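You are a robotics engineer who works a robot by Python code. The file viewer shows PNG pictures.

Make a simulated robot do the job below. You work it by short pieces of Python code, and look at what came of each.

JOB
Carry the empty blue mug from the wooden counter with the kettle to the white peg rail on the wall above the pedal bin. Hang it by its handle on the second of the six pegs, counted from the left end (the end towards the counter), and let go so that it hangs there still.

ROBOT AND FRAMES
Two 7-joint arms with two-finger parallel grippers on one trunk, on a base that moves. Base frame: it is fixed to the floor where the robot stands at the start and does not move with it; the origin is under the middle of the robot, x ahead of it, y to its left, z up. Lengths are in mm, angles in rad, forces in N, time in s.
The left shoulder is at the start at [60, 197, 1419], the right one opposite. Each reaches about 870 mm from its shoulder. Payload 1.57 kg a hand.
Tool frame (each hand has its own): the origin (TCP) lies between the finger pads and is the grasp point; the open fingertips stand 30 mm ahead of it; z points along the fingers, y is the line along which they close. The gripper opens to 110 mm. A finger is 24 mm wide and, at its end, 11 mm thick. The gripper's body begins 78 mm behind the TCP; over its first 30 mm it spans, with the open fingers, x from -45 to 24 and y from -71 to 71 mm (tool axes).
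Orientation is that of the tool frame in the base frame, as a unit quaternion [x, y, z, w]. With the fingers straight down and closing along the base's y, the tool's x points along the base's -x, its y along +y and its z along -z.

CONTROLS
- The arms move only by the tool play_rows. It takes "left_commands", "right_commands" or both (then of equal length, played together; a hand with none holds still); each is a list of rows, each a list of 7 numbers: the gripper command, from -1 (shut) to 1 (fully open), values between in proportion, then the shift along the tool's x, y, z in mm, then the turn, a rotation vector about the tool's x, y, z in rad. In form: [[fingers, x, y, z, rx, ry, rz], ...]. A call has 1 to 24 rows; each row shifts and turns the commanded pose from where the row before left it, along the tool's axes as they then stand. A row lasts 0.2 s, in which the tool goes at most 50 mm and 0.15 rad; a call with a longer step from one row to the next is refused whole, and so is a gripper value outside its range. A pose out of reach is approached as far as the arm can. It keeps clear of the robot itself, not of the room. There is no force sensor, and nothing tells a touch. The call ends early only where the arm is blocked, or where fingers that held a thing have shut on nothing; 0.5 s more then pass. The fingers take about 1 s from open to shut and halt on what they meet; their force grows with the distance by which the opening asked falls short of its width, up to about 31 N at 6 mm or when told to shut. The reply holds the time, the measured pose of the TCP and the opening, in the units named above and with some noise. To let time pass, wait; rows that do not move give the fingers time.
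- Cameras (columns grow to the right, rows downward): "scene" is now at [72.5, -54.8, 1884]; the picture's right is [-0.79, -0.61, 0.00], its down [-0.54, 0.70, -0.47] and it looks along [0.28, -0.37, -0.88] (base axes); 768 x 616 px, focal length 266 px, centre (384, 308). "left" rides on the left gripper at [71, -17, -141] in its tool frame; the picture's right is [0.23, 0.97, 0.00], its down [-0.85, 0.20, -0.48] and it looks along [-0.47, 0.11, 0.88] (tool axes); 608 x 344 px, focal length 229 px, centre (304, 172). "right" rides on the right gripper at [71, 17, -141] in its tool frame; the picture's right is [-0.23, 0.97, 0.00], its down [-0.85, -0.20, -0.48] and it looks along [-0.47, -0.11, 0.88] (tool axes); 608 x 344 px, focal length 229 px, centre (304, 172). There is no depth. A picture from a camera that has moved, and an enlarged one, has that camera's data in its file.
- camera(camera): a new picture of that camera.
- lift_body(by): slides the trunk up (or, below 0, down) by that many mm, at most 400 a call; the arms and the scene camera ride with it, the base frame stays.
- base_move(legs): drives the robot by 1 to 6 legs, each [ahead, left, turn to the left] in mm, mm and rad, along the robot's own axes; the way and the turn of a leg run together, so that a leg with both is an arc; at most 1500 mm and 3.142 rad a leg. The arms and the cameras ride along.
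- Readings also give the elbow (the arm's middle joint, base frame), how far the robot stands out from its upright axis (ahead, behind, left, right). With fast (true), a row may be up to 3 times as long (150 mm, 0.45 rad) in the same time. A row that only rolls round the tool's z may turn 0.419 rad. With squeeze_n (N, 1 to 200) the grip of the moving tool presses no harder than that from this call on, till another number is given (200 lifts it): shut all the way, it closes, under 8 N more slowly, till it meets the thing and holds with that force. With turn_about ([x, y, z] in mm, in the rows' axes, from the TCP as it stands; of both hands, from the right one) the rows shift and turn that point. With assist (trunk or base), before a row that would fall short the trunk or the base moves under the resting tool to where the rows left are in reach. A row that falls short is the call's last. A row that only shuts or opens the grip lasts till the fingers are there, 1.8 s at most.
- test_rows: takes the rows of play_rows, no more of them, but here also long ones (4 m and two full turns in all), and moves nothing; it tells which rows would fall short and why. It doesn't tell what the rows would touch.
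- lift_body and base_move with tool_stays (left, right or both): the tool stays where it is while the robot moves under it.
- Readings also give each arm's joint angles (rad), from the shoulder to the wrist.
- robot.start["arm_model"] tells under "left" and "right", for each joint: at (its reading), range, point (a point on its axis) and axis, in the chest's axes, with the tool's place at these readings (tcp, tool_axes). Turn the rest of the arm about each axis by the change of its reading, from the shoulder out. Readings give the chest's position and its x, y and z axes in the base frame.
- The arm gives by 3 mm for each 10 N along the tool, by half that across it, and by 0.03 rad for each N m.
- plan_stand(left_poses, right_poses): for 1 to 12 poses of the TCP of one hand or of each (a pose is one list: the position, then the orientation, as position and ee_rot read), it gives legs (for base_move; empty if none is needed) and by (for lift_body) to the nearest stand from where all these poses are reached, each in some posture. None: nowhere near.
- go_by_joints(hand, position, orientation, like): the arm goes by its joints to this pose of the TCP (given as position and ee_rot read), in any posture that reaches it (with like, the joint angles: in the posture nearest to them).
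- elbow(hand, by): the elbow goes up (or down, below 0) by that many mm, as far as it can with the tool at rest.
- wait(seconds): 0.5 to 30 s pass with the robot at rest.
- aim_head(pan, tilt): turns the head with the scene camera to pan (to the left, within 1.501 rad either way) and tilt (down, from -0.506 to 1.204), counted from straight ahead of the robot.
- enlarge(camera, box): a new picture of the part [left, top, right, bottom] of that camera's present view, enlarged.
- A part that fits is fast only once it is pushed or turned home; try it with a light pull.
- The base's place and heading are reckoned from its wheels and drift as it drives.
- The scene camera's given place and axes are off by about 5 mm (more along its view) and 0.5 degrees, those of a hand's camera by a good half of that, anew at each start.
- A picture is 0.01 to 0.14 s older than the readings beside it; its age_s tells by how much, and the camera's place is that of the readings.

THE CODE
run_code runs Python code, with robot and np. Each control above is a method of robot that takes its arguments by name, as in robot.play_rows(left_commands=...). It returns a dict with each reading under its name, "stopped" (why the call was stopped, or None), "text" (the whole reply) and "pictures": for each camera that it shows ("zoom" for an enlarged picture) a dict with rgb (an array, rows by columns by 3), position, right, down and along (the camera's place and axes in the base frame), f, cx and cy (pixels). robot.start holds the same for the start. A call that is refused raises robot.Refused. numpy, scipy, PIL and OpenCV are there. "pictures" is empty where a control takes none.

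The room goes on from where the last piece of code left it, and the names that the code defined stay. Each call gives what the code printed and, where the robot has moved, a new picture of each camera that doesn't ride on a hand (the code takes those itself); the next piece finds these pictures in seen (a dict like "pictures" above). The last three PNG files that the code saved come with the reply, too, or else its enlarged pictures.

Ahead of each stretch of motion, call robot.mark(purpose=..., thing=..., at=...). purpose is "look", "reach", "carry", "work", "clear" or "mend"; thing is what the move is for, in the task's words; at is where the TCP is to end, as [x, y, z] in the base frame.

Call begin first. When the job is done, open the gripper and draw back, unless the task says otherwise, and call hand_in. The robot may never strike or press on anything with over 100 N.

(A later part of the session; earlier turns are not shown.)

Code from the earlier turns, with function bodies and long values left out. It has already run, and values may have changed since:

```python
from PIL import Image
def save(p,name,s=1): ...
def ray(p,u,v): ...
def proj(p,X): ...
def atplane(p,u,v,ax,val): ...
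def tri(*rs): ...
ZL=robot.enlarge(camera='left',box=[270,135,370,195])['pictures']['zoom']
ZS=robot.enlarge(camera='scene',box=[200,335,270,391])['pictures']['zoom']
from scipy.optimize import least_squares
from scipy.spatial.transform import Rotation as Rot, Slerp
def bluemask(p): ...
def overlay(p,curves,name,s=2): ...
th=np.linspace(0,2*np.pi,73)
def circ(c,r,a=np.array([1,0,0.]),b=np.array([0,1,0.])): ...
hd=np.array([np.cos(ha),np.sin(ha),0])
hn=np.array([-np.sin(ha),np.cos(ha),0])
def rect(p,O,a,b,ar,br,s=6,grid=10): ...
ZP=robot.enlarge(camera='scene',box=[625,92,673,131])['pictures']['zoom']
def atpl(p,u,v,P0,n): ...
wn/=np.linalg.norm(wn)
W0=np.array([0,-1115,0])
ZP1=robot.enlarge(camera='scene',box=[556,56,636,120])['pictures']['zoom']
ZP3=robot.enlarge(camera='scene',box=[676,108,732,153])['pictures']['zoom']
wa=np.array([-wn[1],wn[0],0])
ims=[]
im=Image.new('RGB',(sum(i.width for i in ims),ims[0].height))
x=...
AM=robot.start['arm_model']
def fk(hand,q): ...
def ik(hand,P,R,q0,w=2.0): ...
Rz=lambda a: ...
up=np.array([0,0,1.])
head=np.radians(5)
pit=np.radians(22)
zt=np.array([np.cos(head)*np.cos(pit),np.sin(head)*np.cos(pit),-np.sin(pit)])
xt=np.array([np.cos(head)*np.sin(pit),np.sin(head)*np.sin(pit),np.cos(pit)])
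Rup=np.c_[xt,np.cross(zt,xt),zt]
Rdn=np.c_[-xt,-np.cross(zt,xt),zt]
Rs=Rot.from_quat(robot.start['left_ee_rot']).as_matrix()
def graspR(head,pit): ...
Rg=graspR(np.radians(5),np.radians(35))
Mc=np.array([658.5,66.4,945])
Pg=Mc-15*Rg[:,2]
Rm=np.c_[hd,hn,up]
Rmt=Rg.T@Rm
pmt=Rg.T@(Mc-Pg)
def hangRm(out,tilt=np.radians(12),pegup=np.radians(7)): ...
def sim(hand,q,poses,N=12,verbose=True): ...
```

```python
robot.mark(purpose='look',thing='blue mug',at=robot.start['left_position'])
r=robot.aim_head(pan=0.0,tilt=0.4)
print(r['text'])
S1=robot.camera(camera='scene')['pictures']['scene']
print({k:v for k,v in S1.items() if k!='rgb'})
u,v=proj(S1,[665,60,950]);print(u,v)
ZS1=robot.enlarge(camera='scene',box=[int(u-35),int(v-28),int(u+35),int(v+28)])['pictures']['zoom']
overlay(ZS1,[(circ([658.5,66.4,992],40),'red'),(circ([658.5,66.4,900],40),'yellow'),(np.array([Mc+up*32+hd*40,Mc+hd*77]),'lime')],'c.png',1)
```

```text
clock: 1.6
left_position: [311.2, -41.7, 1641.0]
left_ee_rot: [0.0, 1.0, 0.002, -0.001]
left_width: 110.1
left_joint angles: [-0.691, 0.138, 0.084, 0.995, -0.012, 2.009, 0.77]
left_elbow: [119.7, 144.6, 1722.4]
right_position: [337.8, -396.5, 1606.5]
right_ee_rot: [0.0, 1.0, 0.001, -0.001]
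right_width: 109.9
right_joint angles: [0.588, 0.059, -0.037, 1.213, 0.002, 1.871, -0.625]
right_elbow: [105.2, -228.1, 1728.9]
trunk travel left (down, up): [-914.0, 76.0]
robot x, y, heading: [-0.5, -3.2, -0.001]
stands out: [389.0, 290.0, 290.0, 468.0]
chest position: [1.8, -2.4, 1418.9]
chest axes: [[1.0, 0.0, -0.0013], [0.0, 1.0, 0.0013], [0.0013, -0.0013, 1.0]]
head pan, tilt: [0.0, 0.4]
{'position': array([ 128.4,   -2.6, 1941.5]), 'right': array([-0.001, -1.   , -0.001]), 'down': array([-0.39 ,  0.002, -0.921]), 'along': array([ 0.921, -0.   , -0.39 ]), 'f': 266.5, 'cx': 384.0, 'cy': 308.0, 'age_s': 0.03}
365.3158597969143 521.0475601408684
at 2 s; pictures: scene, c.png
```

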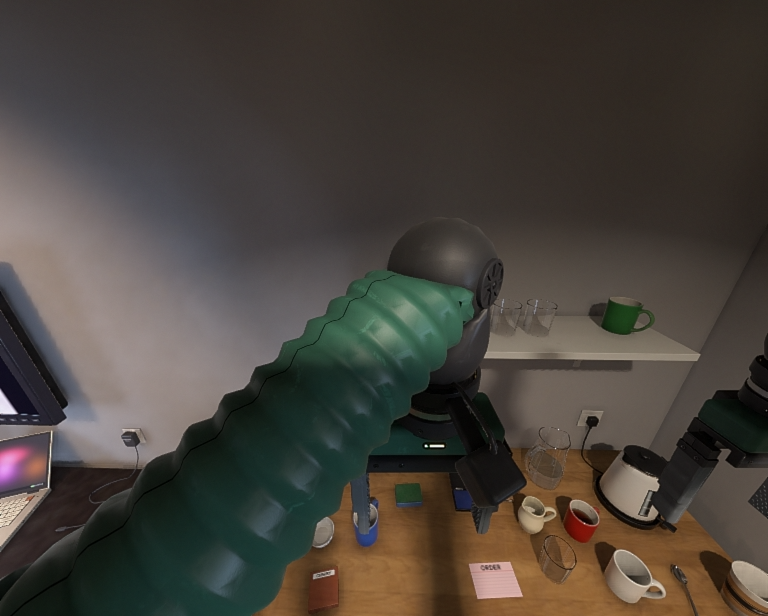

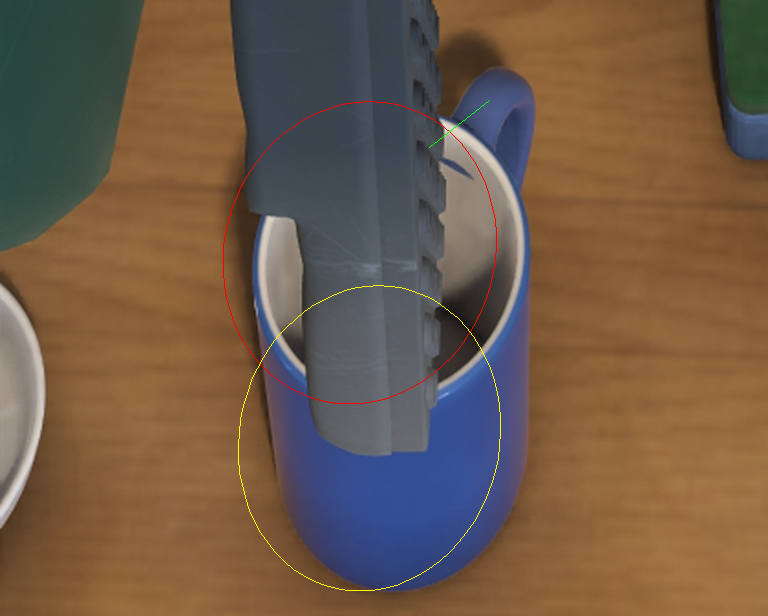

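```python
from scipy.interpolate import CubicSpline
last=r
def pose(r,hand='left'): return np.array(r[hand+'_position'],float),Rot.from_quat(r[hand+'_ee_rot']).as_matrix()
def rows_from(P0,R0,poses,g):
    rows=[]
    for i,(P,R) in enumerate(poses):
        gi=g[i] if hasattr(g,'__len__') else g
        rows.append([float(gi)]+[float(x) for x in R0.T@(P-P0)]+[float(x) for x in Rot.from_matrix(R0.T@R).as_rotvec()])
        P0,R0=P,R
    return rows
def ease(N,k=0.6):
    t=np.linspace(0,1,N+1)[1:]; return (1-k)*t+k*(0.5-0.5*np.cos(np.pi*t))
def bez(ctrl,s):
    c=[np.array(x,float) for x in ctrl]
    while len(c)>1: c=[a+(b-a)*s for a,b in zip(c[:-1],c[1:])]
    return c[0]
def path(ctrl,R0,R1,N,rs=(0,1),k=0.6):
    sl=Slerp([0,1],Rot.from_matrix([R0,R1]))
    return [(bez(ctrl,s),sl(np.clip((s-rs[0])/(rs[1]-rs[0]),0,1)).as_matrix()) for s in ease(N,k)]
robot.mark(purpose='reach',thing='blue mug',at=[float(x) for x in Pg])
last=robot.lift_body(by=-340)
print(last['text'])
P0,R0_=pose(last)
Ppre=Pg-95*Rg[:,2]
ps=path([P0,Ppre-110*Rg[:,2],Ppre],R0_,Rg,13)
rows=rows_from(P0,R0_,ps,1)
print(np.array(rows))
t=robot.test_rows(left_commands=rows);print(t['text'])
```

```text
clock: 6.4
left_position: [309.2, -39.8, 1303.0]
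left_ee_rot: [0.0, 1.0, 0.002, -0.001]
left_width: 110.1
left_joint angles: [-0.702, 0.136, 0.073, 0.997, -0.01, 2.009, 0.77]
left_elbow: [118.3, 146.0, 1381.8]
right_position: [336.8, -396.5, 1267.7]
right_ee_rot: [0.0, 1.0, 0.001, -0.001]
right_width: 109.9
right_joint angles: [0.586, 0.058, -0.042, 1.216, 0.003, 1.868, -0.627]
right_elbow: [105.9, -228.2, 1386.8]
trunk travel left (down, up): [-574.0, 416.0]
robot x, y, heading: [-0.5, -3.2, -0.001]
stands out: [388.0, 290.0, 290.0, 468.0]
chest position: [1.6, -2.6, 1078.6]
chest axes: [[1.0, 0.0, -0.0011], [0.0, 1.0, 0.0012], [0.0011, -0.0012, 1.0]]
head pan, tilt: [0.0, 0.4]
[[  1.    -13.319   6.946  18.045  -0.002  -0.038  -0.003]
 [  1.    -17.668   9.383  25.57   -0.002  -0.054  -0.005]
 [  1.    -20.159  11.034  32.145  -0.003  -0.069  -0.006]
 [  1.    -20.509  11.735  37.176  -0.003  -0.082  -0.007]
 [  1.    -18.866  11.472  40.148  -0.004  -0.091  -0.008]
 [  1.    -15.767  10.376  40.762  -0.004  -0.097  -0.008]
 [  1.    -11.966   8.686  39.043  -0.004  -0.099  -0.008]
 [  1.     -8.221   6.695  35.363  -0.004  -0.097  -0.008]
 [  1.     -5.084   4.694  30.344  -0.004  -0.091  -0.008]
 [  1.     -2.811   2.925  24.689  -0.003  -0.082  -0.007]
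 [  1.     -1.375   1.547  19.004  -0.003  -0.069  -0.006]
 [  1.     -0.584   0.625  13.696  -0.002  -0.054  -0.005]
 [  1.     -0.201   0.131   8.948  -0.002  -0.038  -0.003]]
every row is in reach
at 6 s; pictures: scene
```

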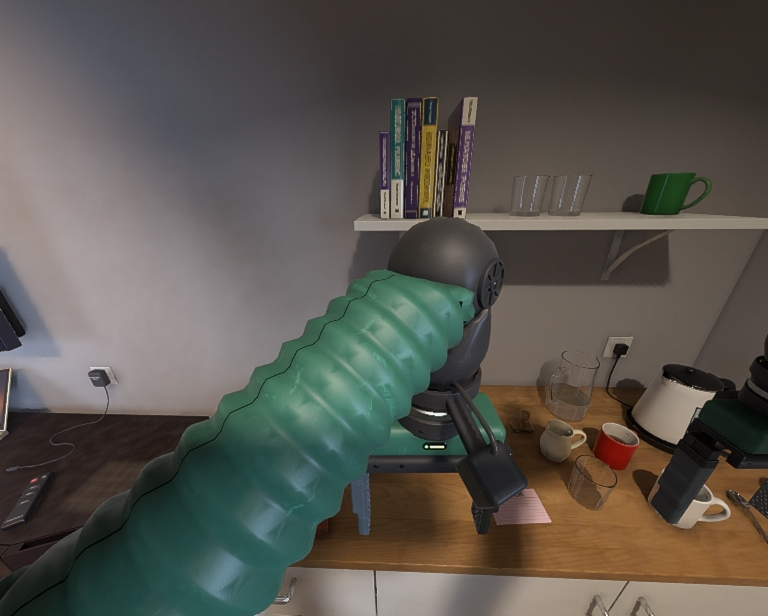

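```python
last=robot.play_rows(left_commands=rows)
print(last['text'])
L1=robot.camera(camera='left')['pictures']['left']
overlay(L1,[(circ([658.5,66.4,992],40),'red'),(circ([658.5,66.4,900],40),'yellow'),(np.array([Mc+up*32+hd*40,Mc+hd*77]),'lime')],'a.png',2)
R1=robot.camera(camera='right')['pictures']['right']
u,v=proj(R1,Mc+hd*15);print(u,v)
save(R1,'b.png',2)
```

```text
clock: 9.8
left_position: [569.7, 57.6, 1004.7]
left_ee_rot: [-0.04, 0.886, 0.018, 0.462]
left_width: 110.1
left_joint angles: [-0.466, 0.3, 0.0, 2.168, -1.99, 0.489, 2.382]
left_elbow: [173.0, 142.1, 1365.9]
right_position: [337.3, -396.5, 1267.2]
right_ee_rot: [0.0, 1.0, 0.001, -0.001]
right_width: 109.9
right_joint angles: [0.586, 0.058, -0.042, 1.215, 0.003, 1.869, -0.627]
right_elbow: [105.0, -229.3, 1387.0]
left joints allow a turn about the tool's z of: [0.349, -0.698]
trunk travel left (down, up): [-574.0, 416.0]
robot x, y, heading: [-0.5, -3.2, -0.001]
stands out: [607.0, 290.0, 286.0, 468.0]
chest position: [2.0, -0.3, 1078.1]
chest axes: [[1.0, 0.0, -0.0017], [0.0, 1.0, 0.001], [0.0017, -0.001, 1.0]]
head pan, tilt: [0.0, 0.4]
520.69985437601 188.19305350961287
at 10 s; pictures: scene, a.png, b.png
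```

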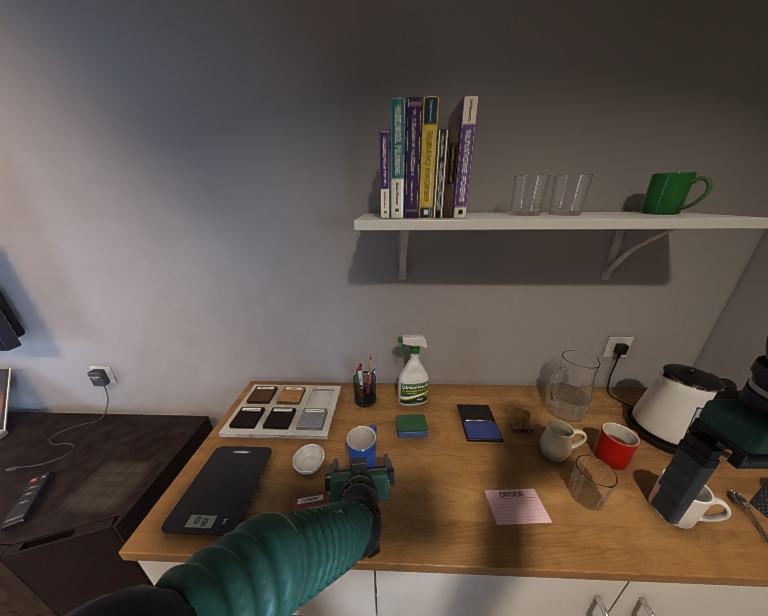

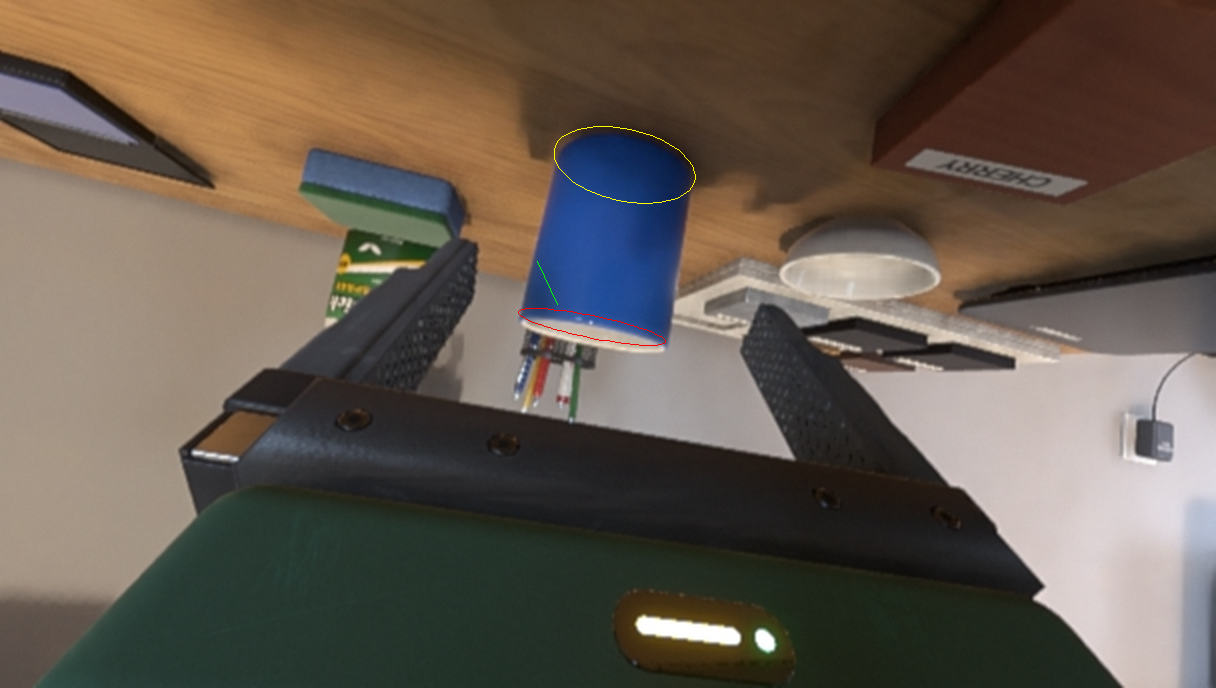

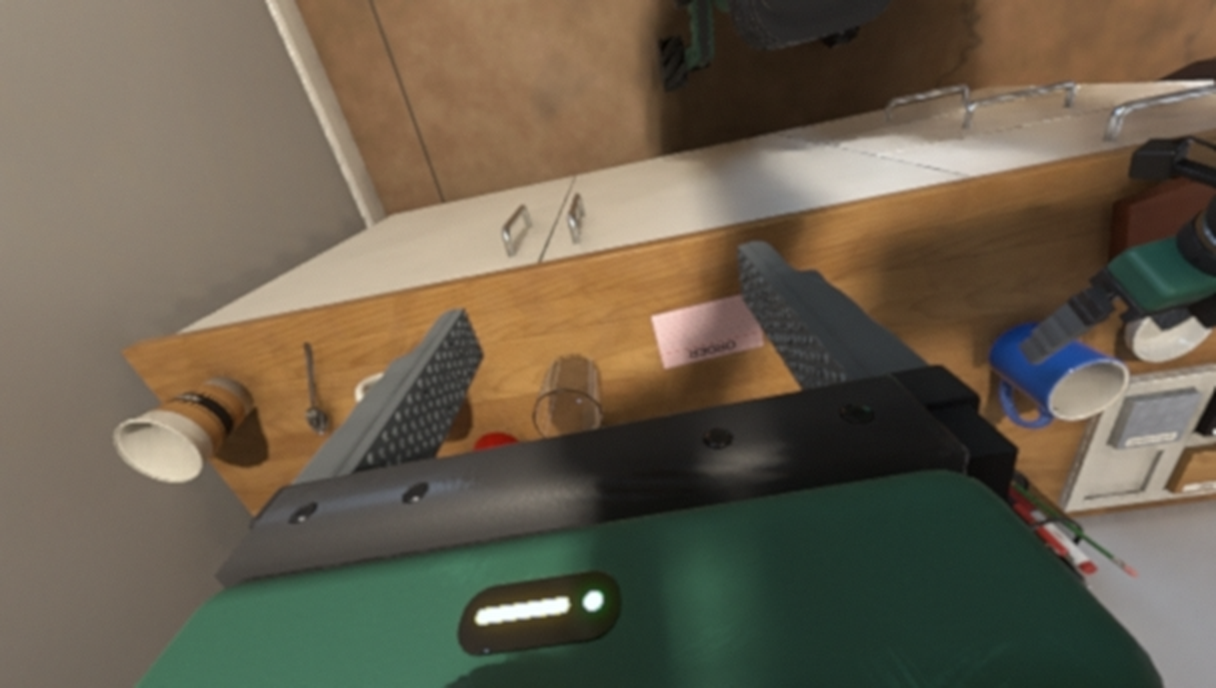

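```python
ZR1=robot.enlarge(camera='right',box=[478,158,578,218])['pictures']['zoom']
S2=seen['scene']
u,v=proj(S2,[665,58,965])
ZS2=robot.enlarge(camera='scene',box=[int(u-40),int(v-28),int(u+40),int(v+36)])['pictures']['zoom']
overlay(ZR1,[(circ([658.5,66.4,995],40),'red'),(circ([658.5,66.4,900],40),'yellow'),(np.array([Mc+up*32+hd*40,Mc+hd*77]),'lime')],'a.png',2)
rect(ZR1,[658.5,66.4,0],hd,[0,0,1],(-20,110),(870,1020)).save('b.png')
overlay(ZS2,[(circ([658.5,66.4,995],40),'red'),(np.array([Mc+up*32+hd*40,Mc+hd*77]),'lime')],'c.png',1)
```

```text
at 10 s; pictures: a.png, b.png, c.png
```

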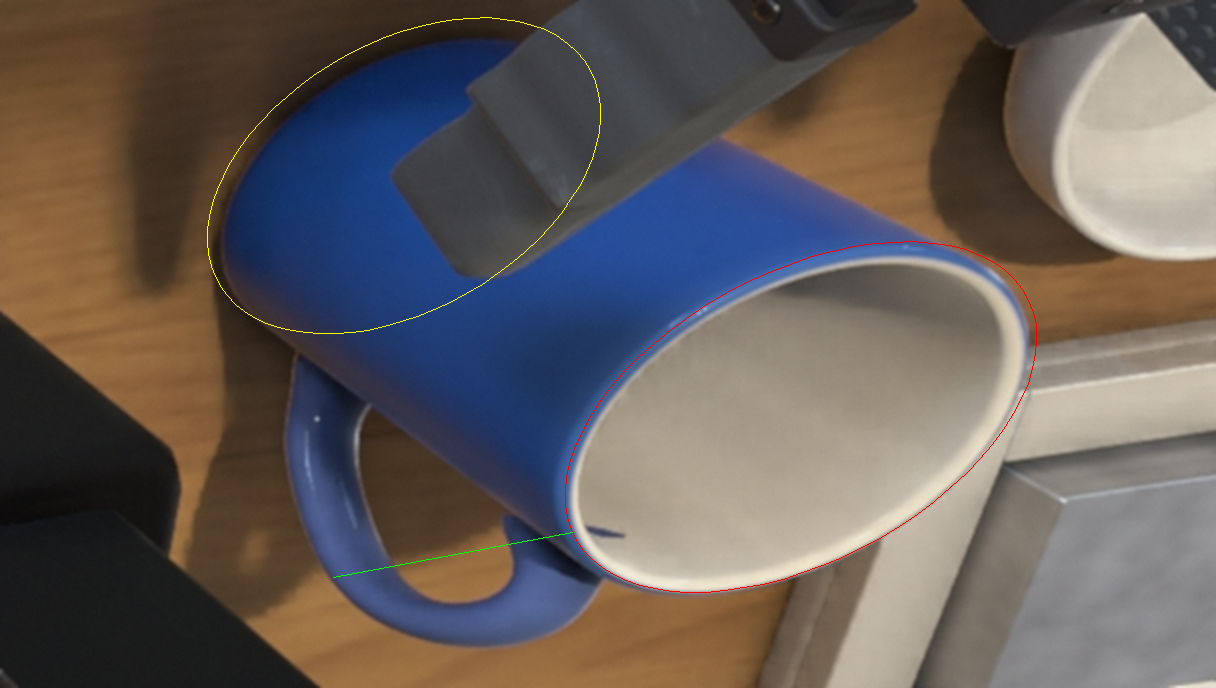

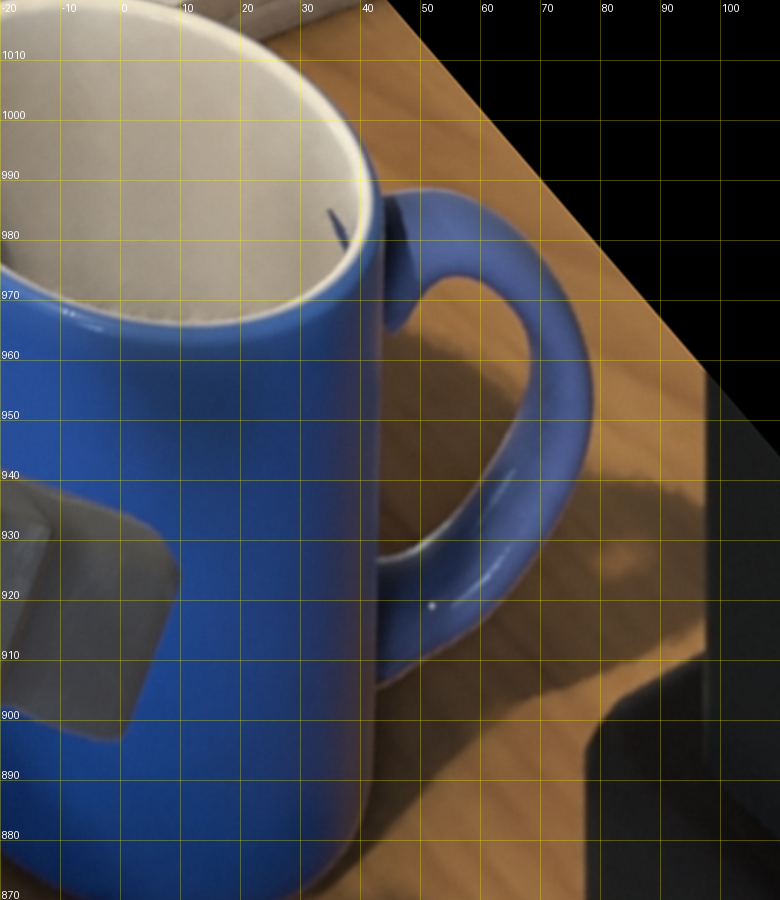

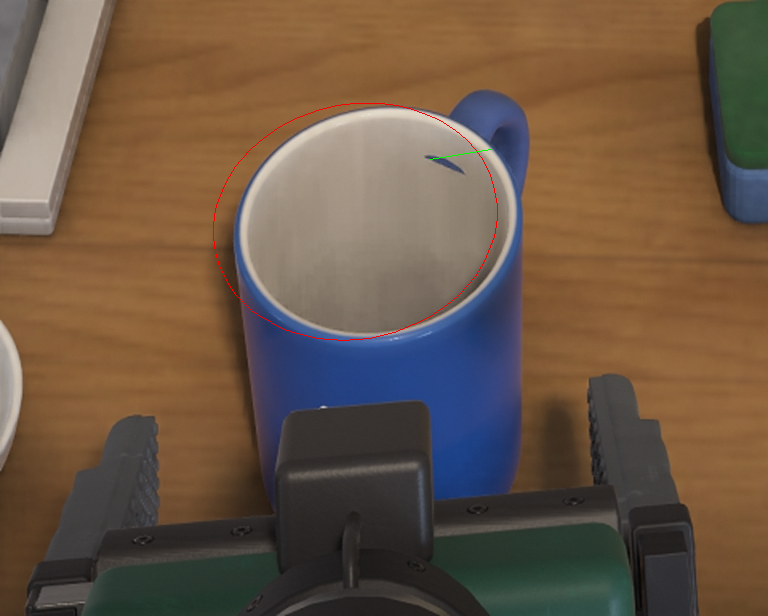

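```python
for p,c,m in ((ZS2,(377,221),(445,164)),(ZS,(288,304),(295,216)),(ZL,(249,218),(215,242))):
    d=atplane(p,*m,2,980)-atplane(p,*c,2,994);print(d,np.degrees(np.arctan2(d[1],d[0])))
Mc=np.array([660,66.6,947]);Pg=Mc-15*Rg[:,2]
P0,R0_=pose(last)
ps=path([P0,Pg],R0_,Rg,5,k=0.8)
rows=rows_from(P0,R0_,ps,1)+[[-1,0,0,0,0,0,0]]
robot.mark(purpose='reach',thing='blue mug',at=[float(x) for x in Pg])
last=robot.play_rows(left_commands=rows)
print(last['text'])
Pgr,Rgr=pose(last)
L2=robot.camera(camera='left')['pictures']['left']
overlay(L2,[(circ([660,66.6,995],40),'red'),(circ([660,66.6,901],40),'yellow')],'a.png',2)
ZR2=robot.enlarge(camera='right',box=[478,158,578,218])['pictures']['zoom']
overlay(ZR2,[(circ([658.5,66.4,995],40),'red'),(circ([658.5,66.4,900],40),'yellow')],'b.png',2)
```

```text
[ 32.316 -17.184 -14.   ] -28.001883213098147
[ 31.252 -17.425 -14.   ] -29.14288772232397
[ 31.546 -16.455 -14.   ] -27.548289073664492
clock: 13.1
left_position: [645.6, 67.3, 958.4]
left_ee_rot: [-0.038, 0.887, 0.02, 0.46]
left_width: 78.0
left_joint angles: [-0.36, 0.564, 0.005, 1.922, -2.154, 0.443, 2.47]
left_elbow: [241.3, 129.0, 1323.9]
right_position: [337.2, -396.0, 1267.4]
right_ee_rot: [0.0, 1.0, 0.001, -0.001]
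right_width: 109.9
right_joint angles: [0.586, 0.056, -0.042, 1.216, 0.003, 1.869, -0.628]
right_elbow: [101.6, -228.3, 1387.0]
left joints allow a turn about the tool's z of: [0.524, -1.92]
trunk travel left (down, up): [-574.0, 416.0]
robot x, y, heading: [-0.5, -3.2, -0.001]
stands out: [682.0, 290.0, 283.0, 467.0]
chest position: [2.5, -0.3, 1078.0]
chest axes: [[1.0, 0.0, -0.0023], [0.0, 1.0, 0.001], [0.0023, -0.001, 1.0]]
head pan, tilt: [0.0, 0.4]
at 13 s; pictures: scene, a.png, b.png
```

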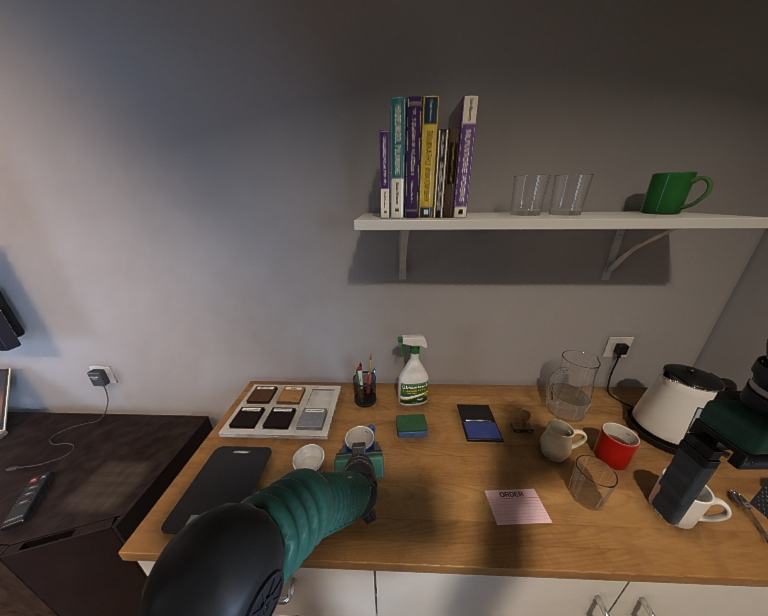

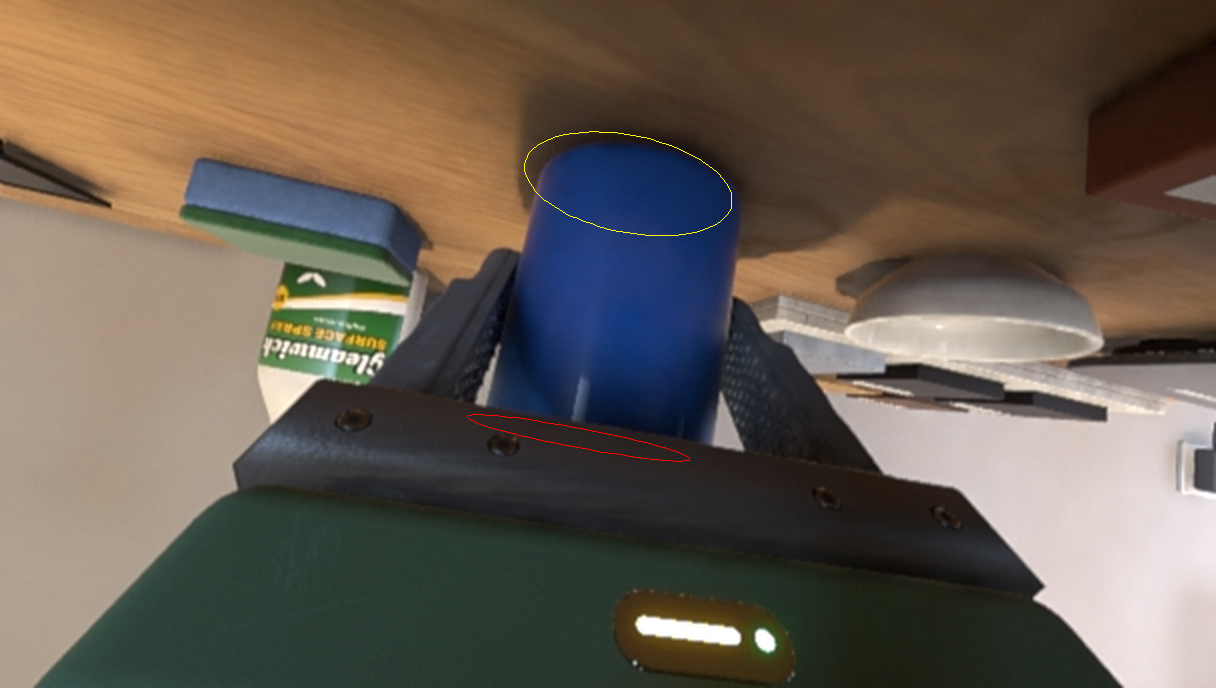

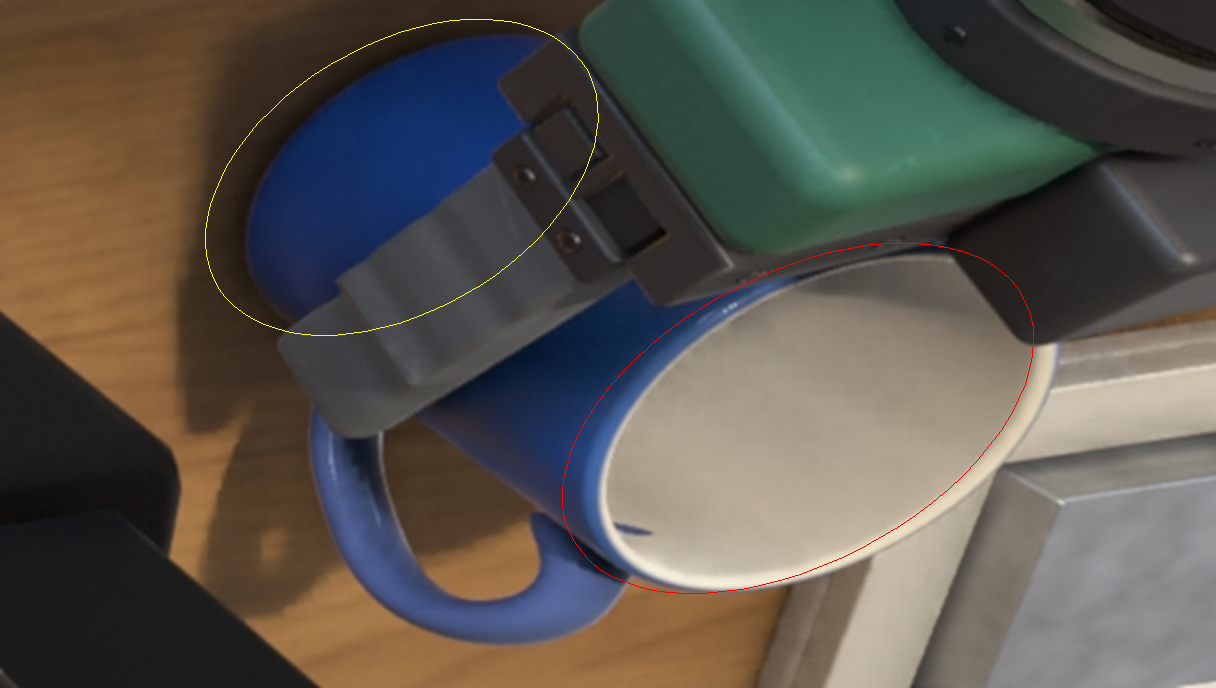

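```python
ha=np.radians(-28);hd=np.array([np.cos(ha),np.sin(ha),0]); hn=np.array([-np.sin(ha),np.cos(ha),0])
Rmt=Rgr.T@np.c_[hd,hn,up]; pmt=Rgr.T@(np.array([659,68.5,947])-Pgr);print(pmt);pmt[1]=0
Pc=np.array([510,60,1220.])
ps=path([Pgr,Pgr+[0,0,140],Pc],Rgr,Rgr,11,k=0.8)
rows=rows_from(Pgr,Rgr,ps,-1)
t=robot.test_rows(left_commands=rows);print(t['text'])
print(np.linalg.norm(np.array(rows)[:,1:4],axis=1))
sim('left',np.array(last['left_joint angles']),[(Pc-np.array(last['chest position']),Rgr)])
if 'every row is in reach' in t['text']:
    robot.mark(purpose='carry',thing='blue mug',at=[float(x) for x in Pc])
    last=robot.play_rows(left_commands=rows);print(last['text'])
    L3=robot.camera(camera='left')['pictures']['left'];save(L3,'a.png',2)
    if last['stopped'] is None and last['left_width']>70:
        robot.mark(purpose='carry',thing='blue mug',at=[float(x) for x in Rz(-1.604)@Pc])
        last=robot.base_move(legs=[[0,0,-1.604]]);print(last['text'])
```

```text
[ 1.568  0.04  17.564]
every row is in reach
[ 9.607 18.211 25.733 31.814 36.28  38.916 39.318 36.969 31.526 23.108
 12.431]
  [-0.513 -0.157  0.038  1.944 -0.848  0.699  1.121] err 0.0 0.0 elbow [ 45. 205. 313.] wrist [310.  43. 282.]
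clock: 15.8
left_position: [510.1, 59.1, 1219.5]
left_ee_rot: [-0.038, 0.887, 0.02, 0.46]
left_width: 77.9
left_joint angles: [-0.468, -0.162, 0.073, 1.944, -0.838, 0.691, 1.114]
left_elbow: [47.1, 201.4, 1388.7]
right_position: [336.0, -395.9, 1266.0]
right_ee_rot: [0.0, 1.0, 0.001, -0.001]
right_width: 109.9
right_joint angles: [0.586, 0.058, -0.042, 1.215, 0.003, 1.869, -0.627]
right_elbow: [103.6, -228.6, 1387.7]
left joints allow a turn about the tool's z of: [4.189, -1.92]
trunk travel left (down, up): [-574.0, 416.0]
robot x, y, heading: [-0.5, -3.2, -0.001]
stands out: [546.0, 290.0, 286.0, 467.0]
chest position: [1.7, -0.1, 1078.1]
chest axes: [[1.0, 0.0, -0.0016], [0.0, 1.0, 0.0009], [0.0016, -0.0009, 1.0]]
head pan, tilt: [0.0, 0.4]
clock: 20.0
left_position: [45.8, -513.4, 1220.2]
left_ee_rot: [0.607, 0.647, -0.316, 0.337]
left_width: 77.9
left_joint angles: [-0.468, -0.162, 0.073, 1.946, -0.84, 0.691, 1.115]
left_elbow: [200.9, -51.0, 1391.4]
right_position: [-403.6, -326.3, 1266.6]
right_ee_rot: [0.716, 0.698, 0.001, 0.0]
right_width: 109.9
right_joint angles: [0.586, 0.058, -0.042, 1.216, 0.003, 1.869, -0.627]
right_elbow: [-230.4, -99.2, 1384.5]
trunk travel left (down, up): [-574.0, 416.0]
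robot x, y, heading: [-4.7, 1.5, -1.597]
stands out: [546.0, 327.0, 296.0, 468.0]
chest position: [-1.1, -2.3, 1077.6]
chest axes: [[-0.0252, -0.9997, -0.0015], [0.9997, -0.0252, 0.0012], [-0.0012, -0.0014, 1.0]]
head pan, tilt: [0.0, 0.4]
at 20 s; pictures: scene, a.png
```

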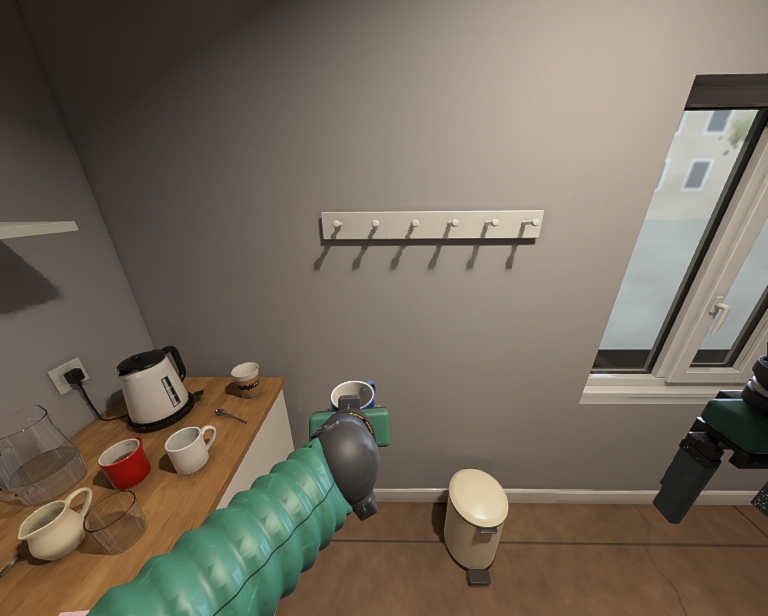

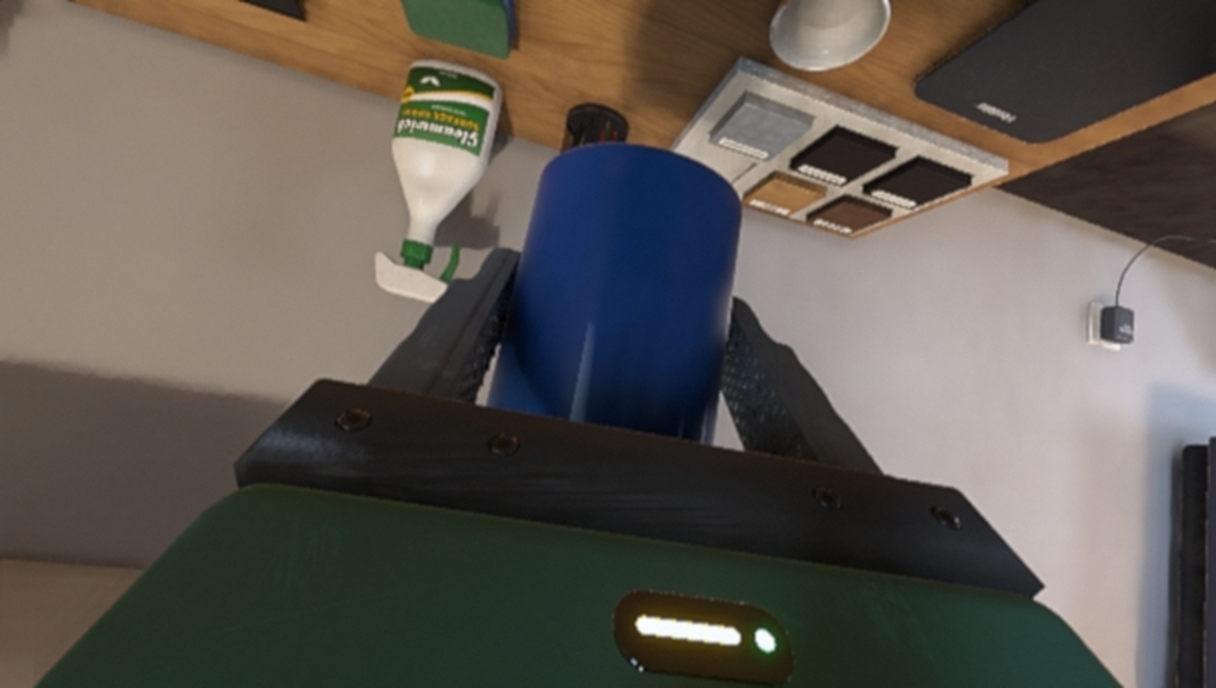

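```python
S3=seen['scene'];print({k:v for k,v in S3.items() if k!='rgb'})
ZA=robot.enlarge(camera='scene',box=[312,180,432,276])['pictures']['zoom']
ZB=robot.enlarge(camera='scene',box=[432,180,552,276])['pictures']['zoom']
rect(ZA,W0+18*wn,wa,[0,0,1],(-220,180),(1440,1580),s=3.5,grid=10).save('a.png')
rect(ZB,W0+18*wn,wa,[0,0,1],(200,600),(1440,1580),s=3.5,grid=10).save('b.png')
print(atplane(S3,400,502,2,0),atplane(S3,640,505,2,0),atplane(S3,480,585,2,20),atplane(S3,283,378,2,900))
```

```text
{'position': array([  -5.1, -128.2, 1601.4]), 'right': array([-1.   ,  0.026, -0.001]), 'down': array([ 0.011,  0.39 , -0.921]), 'along': array([-0.024, -0.921, -0.39 ]), 'f': 266.5, 'cx': 384.0, 'cy': 308.0, 'age_s': 0.036}
[ -118.923 -1087.643     0.   ] [-1462.675 -1035.854     0.   ] [-441.639 -722.114   20.   ] [  392.982 -1048.169   900.   ]
at 20 s; pictures: a.png, b.png
```

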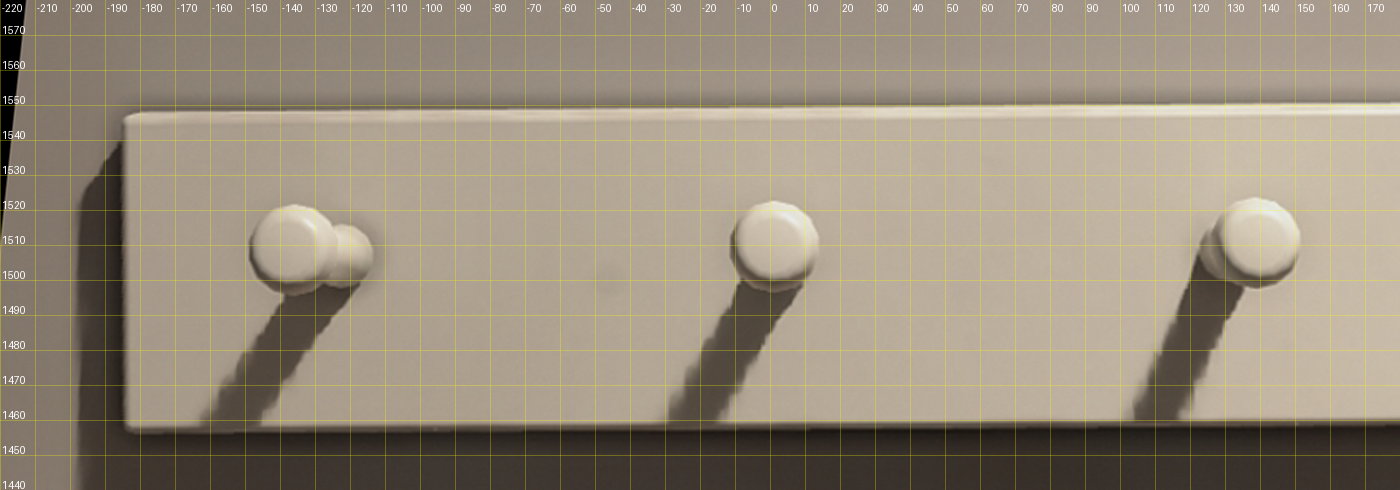

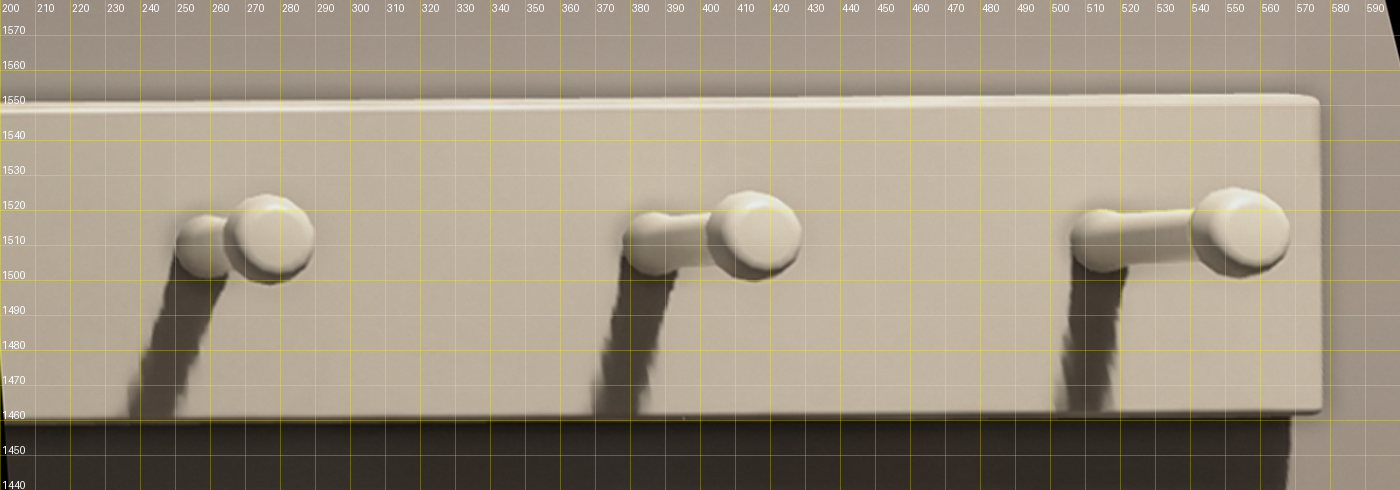

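```python
Pn,Rn=pose(last)
robot.mark(purpose='carry',thing='blue mug',at=[float(x) for x in Pn+Rz(-1.597)@np.array([440,43,0])])
last=robot.base_move(legs=[[440,43,0]]);print(last['text'])
S4=robot.camera(camera='scene')['pictures']['scene'];print({k:v for k,v in S4.items() if k!='rgb'})
u,v=proj(S4,[-3,-1060,1512]);print(u,v)
ZA2=robot.enlarge(camera='scene',box=[int(u-115),int(v-92),int(u+115),int(v+92)])['pictures']['zoom']
ZB2=robot.enlarge(camera='scene',box=[int(u+115),int(v-92),int(u+365),int(v+108)])['pictures']['zoom']
rect(ZA2,W0+18*wn,wa,[0,0,1],(-220,180),(1440,1580),s=3.5,grid=10).save('a.png')
rect(ZB2,W0+18*wn,wa,[0,0,1],(230,630),(1440,1580),s=3.5,grid=10).save('b.png')
```

```text
clock: 23.1
left_position: [86.6, -959.7, 1219.2]
left_ee_rot: [0.603, 0.651, -0.313, 0.338]
left_width: 77.9
left_joint angles: [-0.468, -0.162, 0.073, 1.946, -0.84, 0.691, 1.114]
left_elbow: [238.4, -495.7, 1388.7]
right_position: [-366.4, -778.9, 1266.3]
right_ee_rot: [0.711, 0.703, 0.002, 0.0]
right_width: 109.9
right_joint angles: [0.586, 0.058, -0.042, 1.215, 0.003, 1.869, -0.627]
right_elbow: [-194.4, -549.9, 1387.3]
trunk travel left (down, up): [-574.0, 416.0]
robot x, y, heading: [37.0, -443.4, -1.579]
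stands out: [547.0, 330.0, 297.0, 467.0]
chest position: [34.1, -449.0, 1077.4]
chest axes: [[-0.0125, -0.9999, -0.0021], [0.9999, -0.0125, 0.0009], [-0.0009, -0.0021, 1.0]]
head pan, tilt: [0.0, 0.4]
{'position': array([  32. , -576.4, 1601.3]), 'right': array([-1.   ,  0.013, -0.001]), 'down': array([ 0.006,  0.391, -0.921]), 'along': array([-0.012, -0.92 , -0.391]), 'f': 266.5, 'cx': 384.0, 'cy': 308.0, 'age_s': 0.043}
399.91595270016876 248.73332727925373
at 23 s; pictures: scene, a.png, b.png
```

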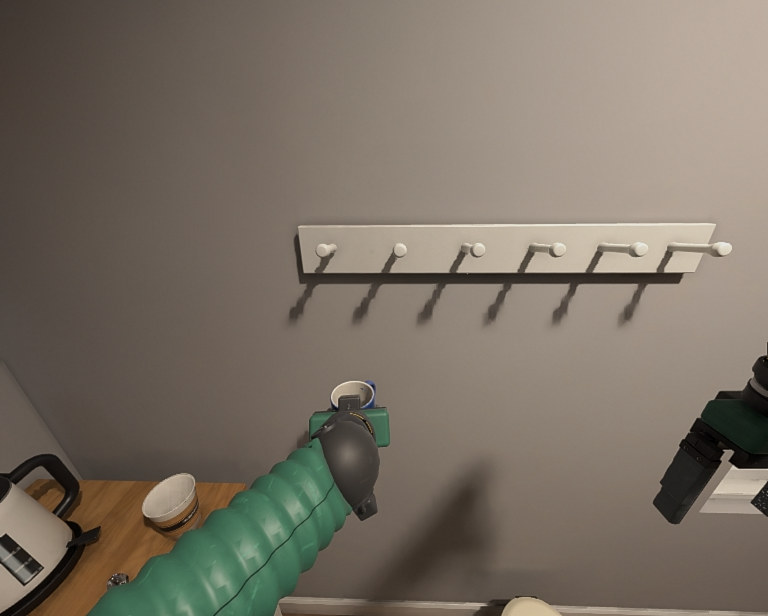

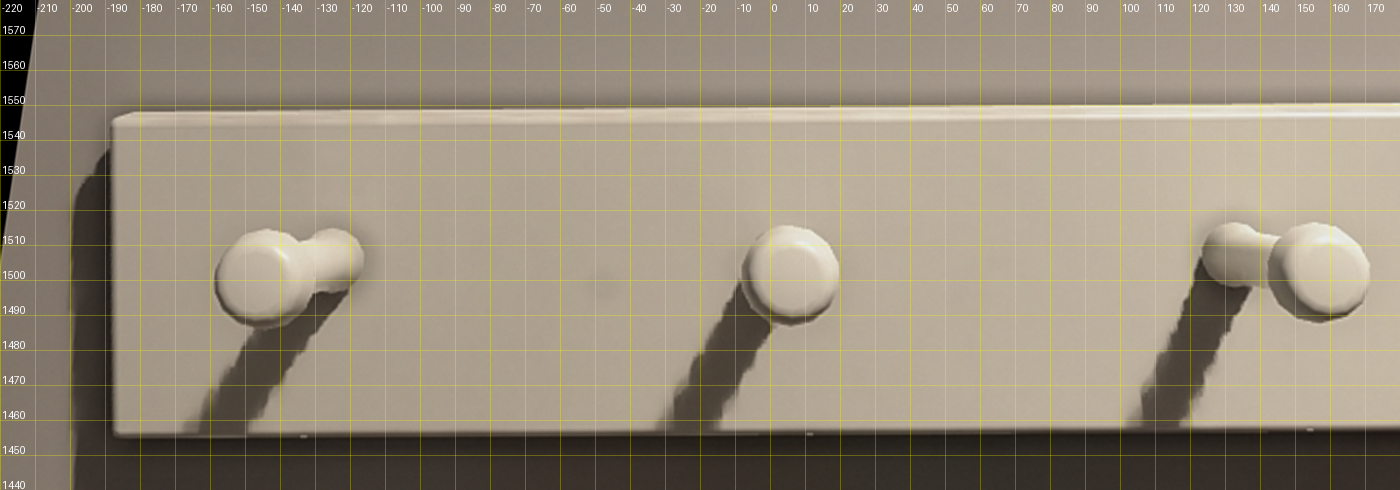

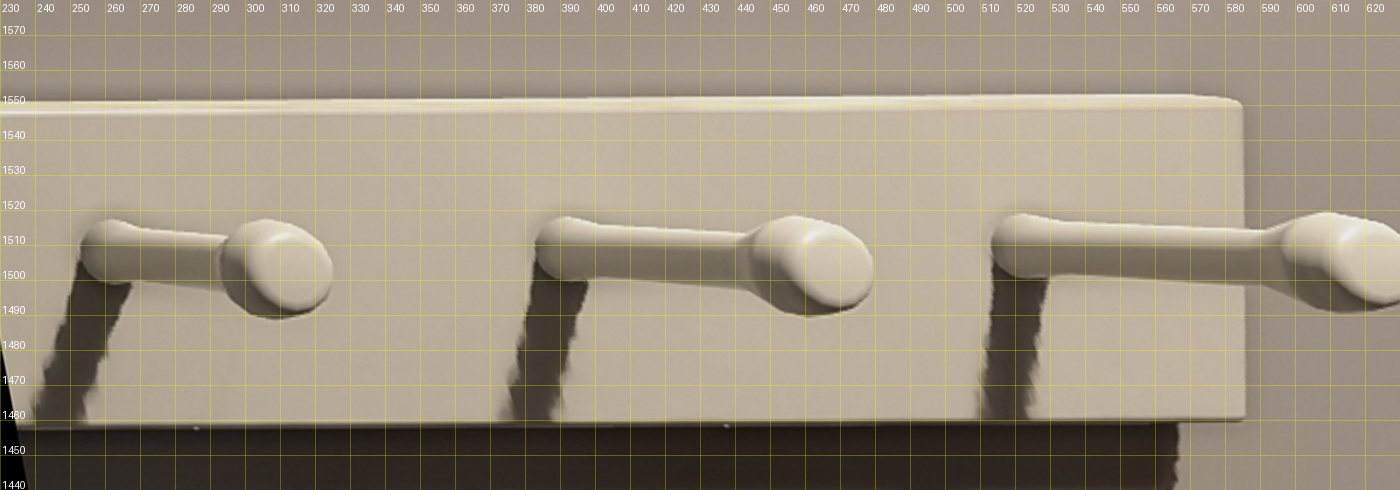

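```python
cam=np.array(S4['position'])
X=W0+18*wn+3.6*wa+1506.5*up
B2=cam+(X-cam)*505/521.6
out=np.array([0.04,1,0]);out/=np.linalg.norm(out);along_w=np.array([-out[1],out[0],0])
pax=out*np.cos(np.radians(7))+up*np.sin(np.radians(7))
print('peg base',B2,'tip',B2+80*pax)
Rh=hangRm(out,np.radians(17));Rt=Rh@Rmt.T
holem=np.array([53.7,0,7.])
def tcp_for(hole,Rt): return hole-Rt@(pmt+Rmt@holem)
Ppre=tcp_for(B2+118*pax,Rt);print(Ppre,tcp_for(B2+50*pax,Rt))
# point model in the tool frame
mp=[[40*np.cos(t),40*np.sin(t),a] for t in th[::3] for a in np.linspace(-46,48,7)]
mp+=[[40+37*np.cos(t),n,3+37*np.sin(t)] for t in np.linspace(-1.57,1.57,15) for n in(-7,7)]
mp=np.array(mp);mugT=mp@Rmt.T+pmt
def gripT(w):
    g=[[x,s*(w/2+t),z] for x in(-12,12) for s in(-1,1) for z,tt in((30,11),(12,11),(10,16),(-30,20),(-78,22)) for t in(0,tt)]
    g+=[[x,y,z] for x in(-45,24) for y in(-71,0,71) for z in(-78,-108,-140)]
    g+=[[71+x,-17+y,-141+z] for x in(-25,25) for y in(-25,25) for z in(-30,10)]
    return np.array(g,float)
def clear(P,R,pts):
    W=pts@R.T+P;dw=(W-B2)@out
    onb=(W[:,2]>B2[2]-52)&(W[:,2]<B2[2]+42)
    dwall=np.where(onb,dw,dw+18).min()
    dp=[]
    for i in(-1,0,1):
        b=B2+i*125*along_w;s=np.clip((W-b)@pax,0,72);dp.append((np.linalg.norm(W-b-s[:,None]*pax,axis=1)-np.where(s>60,12,7)).min())
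    return np.round([dwall]+dp)
P0,R0_=pose(last)
ps=path([P0,(P0+Ppre)/2+[0,35,40],Ppre],R0_,Rt,17,k=0.6)
rows=rows_from(P0,R0_,ps,-1)
print(np.abs(np.linalg.norm(np.array(rows)[:,4:],axis=1)).max())
C=np.array(last['chest axes']).T;cp=np.array(last['chest position']);q=np.array(last['left_joint angles'])
for P,R in ps:
    q,e=ik('left',C.T@(P-cp),C.T@R,q)
    print(P.round(),clear(P,R,mugT),clear(P,R,gripT(78)),q.round(2),round(e,1))
print(robot.test_rows(left_commands=rows)['text'])
Pf=tcp_for(B2+50*pax,Rt);print(clear(Pf,Rt,mugT),clear(Pf,Rt,gripT(78)),clear(Pf-7*up,Rt,gripT(95)),clear(Pf-7*up,Rt,gripT(110)))
```

```text
peg base [   -1.89  -1080.326  1509.517] tip [    1.283 -1000.986  1519.267]
[  26.568 -949.559 1464.379] [   23.87  -1016.998  1456.092]
0.1253392622315133
[  85. -957. 1228.] [ 59. 243. 245. 294.] [108. 218. 208. 245.] [-0.47 -0.18  0.06  1.94 -0.81  0.66  1.09] 0.0
[  83. -955. 1241.] [ 63. 232. 231. 282.] [113. 211. 201. 241.] [-0.49 -0.21  0.03  1.95 -0.75  0.61  1.04] 0.0
[  80. -951. 1256.] [ 67. 217. 215. 268.] [118. 203. 191. 235.] [-0.52 -0.25 -0.02  1.96 -0.68  0.55  0.98] 0.0
[  76. -948. 1273.] [ 73. 198. 196. 252.] [119. 192. 180. 229.] [-0.57 -0.29 -0.09  1.96 -0.6   0.49  0.9 ] 0.0
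[  72. -945. 1292.] [ 78. 180. 176. 232.] [119. 182. 171. 225.] [-0.41 -0.31 -0.01  1.95 -0.29  0.4   0.63] 3.5
[  68. -942. 1312.] [ 84. 161. 153. 210.] [119. 172. 164. 223.] [-0.34 -0.31 -0.    1.93  0.1   0.36  0.27] 11.2
[  64. -939. 1332.] [ 91. 143. 129. 187.] [118. 162. 160. 206.] [-0.26 -0.31 -0.    1.92  0.6   0.36 -0.18] 15.5
[  59. -938. 1352.] [ 97. 126. 105. 165.] [116. 153. 139. 187.] [-0.19 -0.31 -0.    1.92  1.05  0.42 -0.58] 15.6
[  54. -937. 1371.] [103. 110.  83. 145.] [114. 144. 120. 170.] [-0.13 -0.31 -0.    1.93  1.36  0.52 -0.84] 11.7
[  50. -937. 1389.] [104.  97.  62. 127.] [111. 136. 103. 158.] [-0.09 -0.31 -0.    1.95  1.58  0.62 -1.  ] 4.4
[  45. -938. 1406.] [ 95.  87.  43. 114.] [108. 128.  90. 148.] [-0.1  -0.3  -0.03  1.95  1.74  0.7  -1.11] 0.0
[  41. -939. 1421.] [ 99.  79.  30. 104.] [105. 119.  80. 142.] [-0.11 -0.25 -0.06  1.94  1.86  0.8  -1.18] 0.0
[  37. -941. 1434.] [93. 73. 23. 96.] [101. 112.  72. 139.] [-0.12 -0.21 -0.07  1.92  1.96  0.9  -1.23] 0.0
[  34. -944. 1444.] [89. 70. 22. 91.] [ 98. 104.  66. 135.] [-0.13 -0.17 -0.08  1.9   2.04  0.98 -1.27] 0.0
[  31. -946. 1453.] [87. 68. 25. 88.] [ 96.  98.  63. 132.] [-0.13 -0.12 -0.09  1.88  2.1   1.05 -1.29] 0.0
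[  28. -948. 1460.] [84. 67. 25. 83.] [ 93.  93.  55. 129.] [-0.14 -0.09 -0.09  1.86  2.15  1.1  -1.3 ] 0.0
[  27. -950. 1464.] [82. 67. 20. 79.] [ 82.  89.  48. 128.] [-0.14 -0.06 -0.09  1.85  2.19  1.14 -1.31] 0.0
left hand would fall short: row 5, 6, 7, 8 (row 5: joint 2 at its end (1 is at the shoulder); short by 14.0 mm and 0.07 rad; another posture of the arm reaches the last pose; with assist the robot looks for a place from which the rows are in reach)
[15. 68.  4. 72.] [ 24.  57.   4. 103.] [ 18.  64.   9. 104.] [ 12.  64.   9. 103.]
at 23 s; pictures: scene
```

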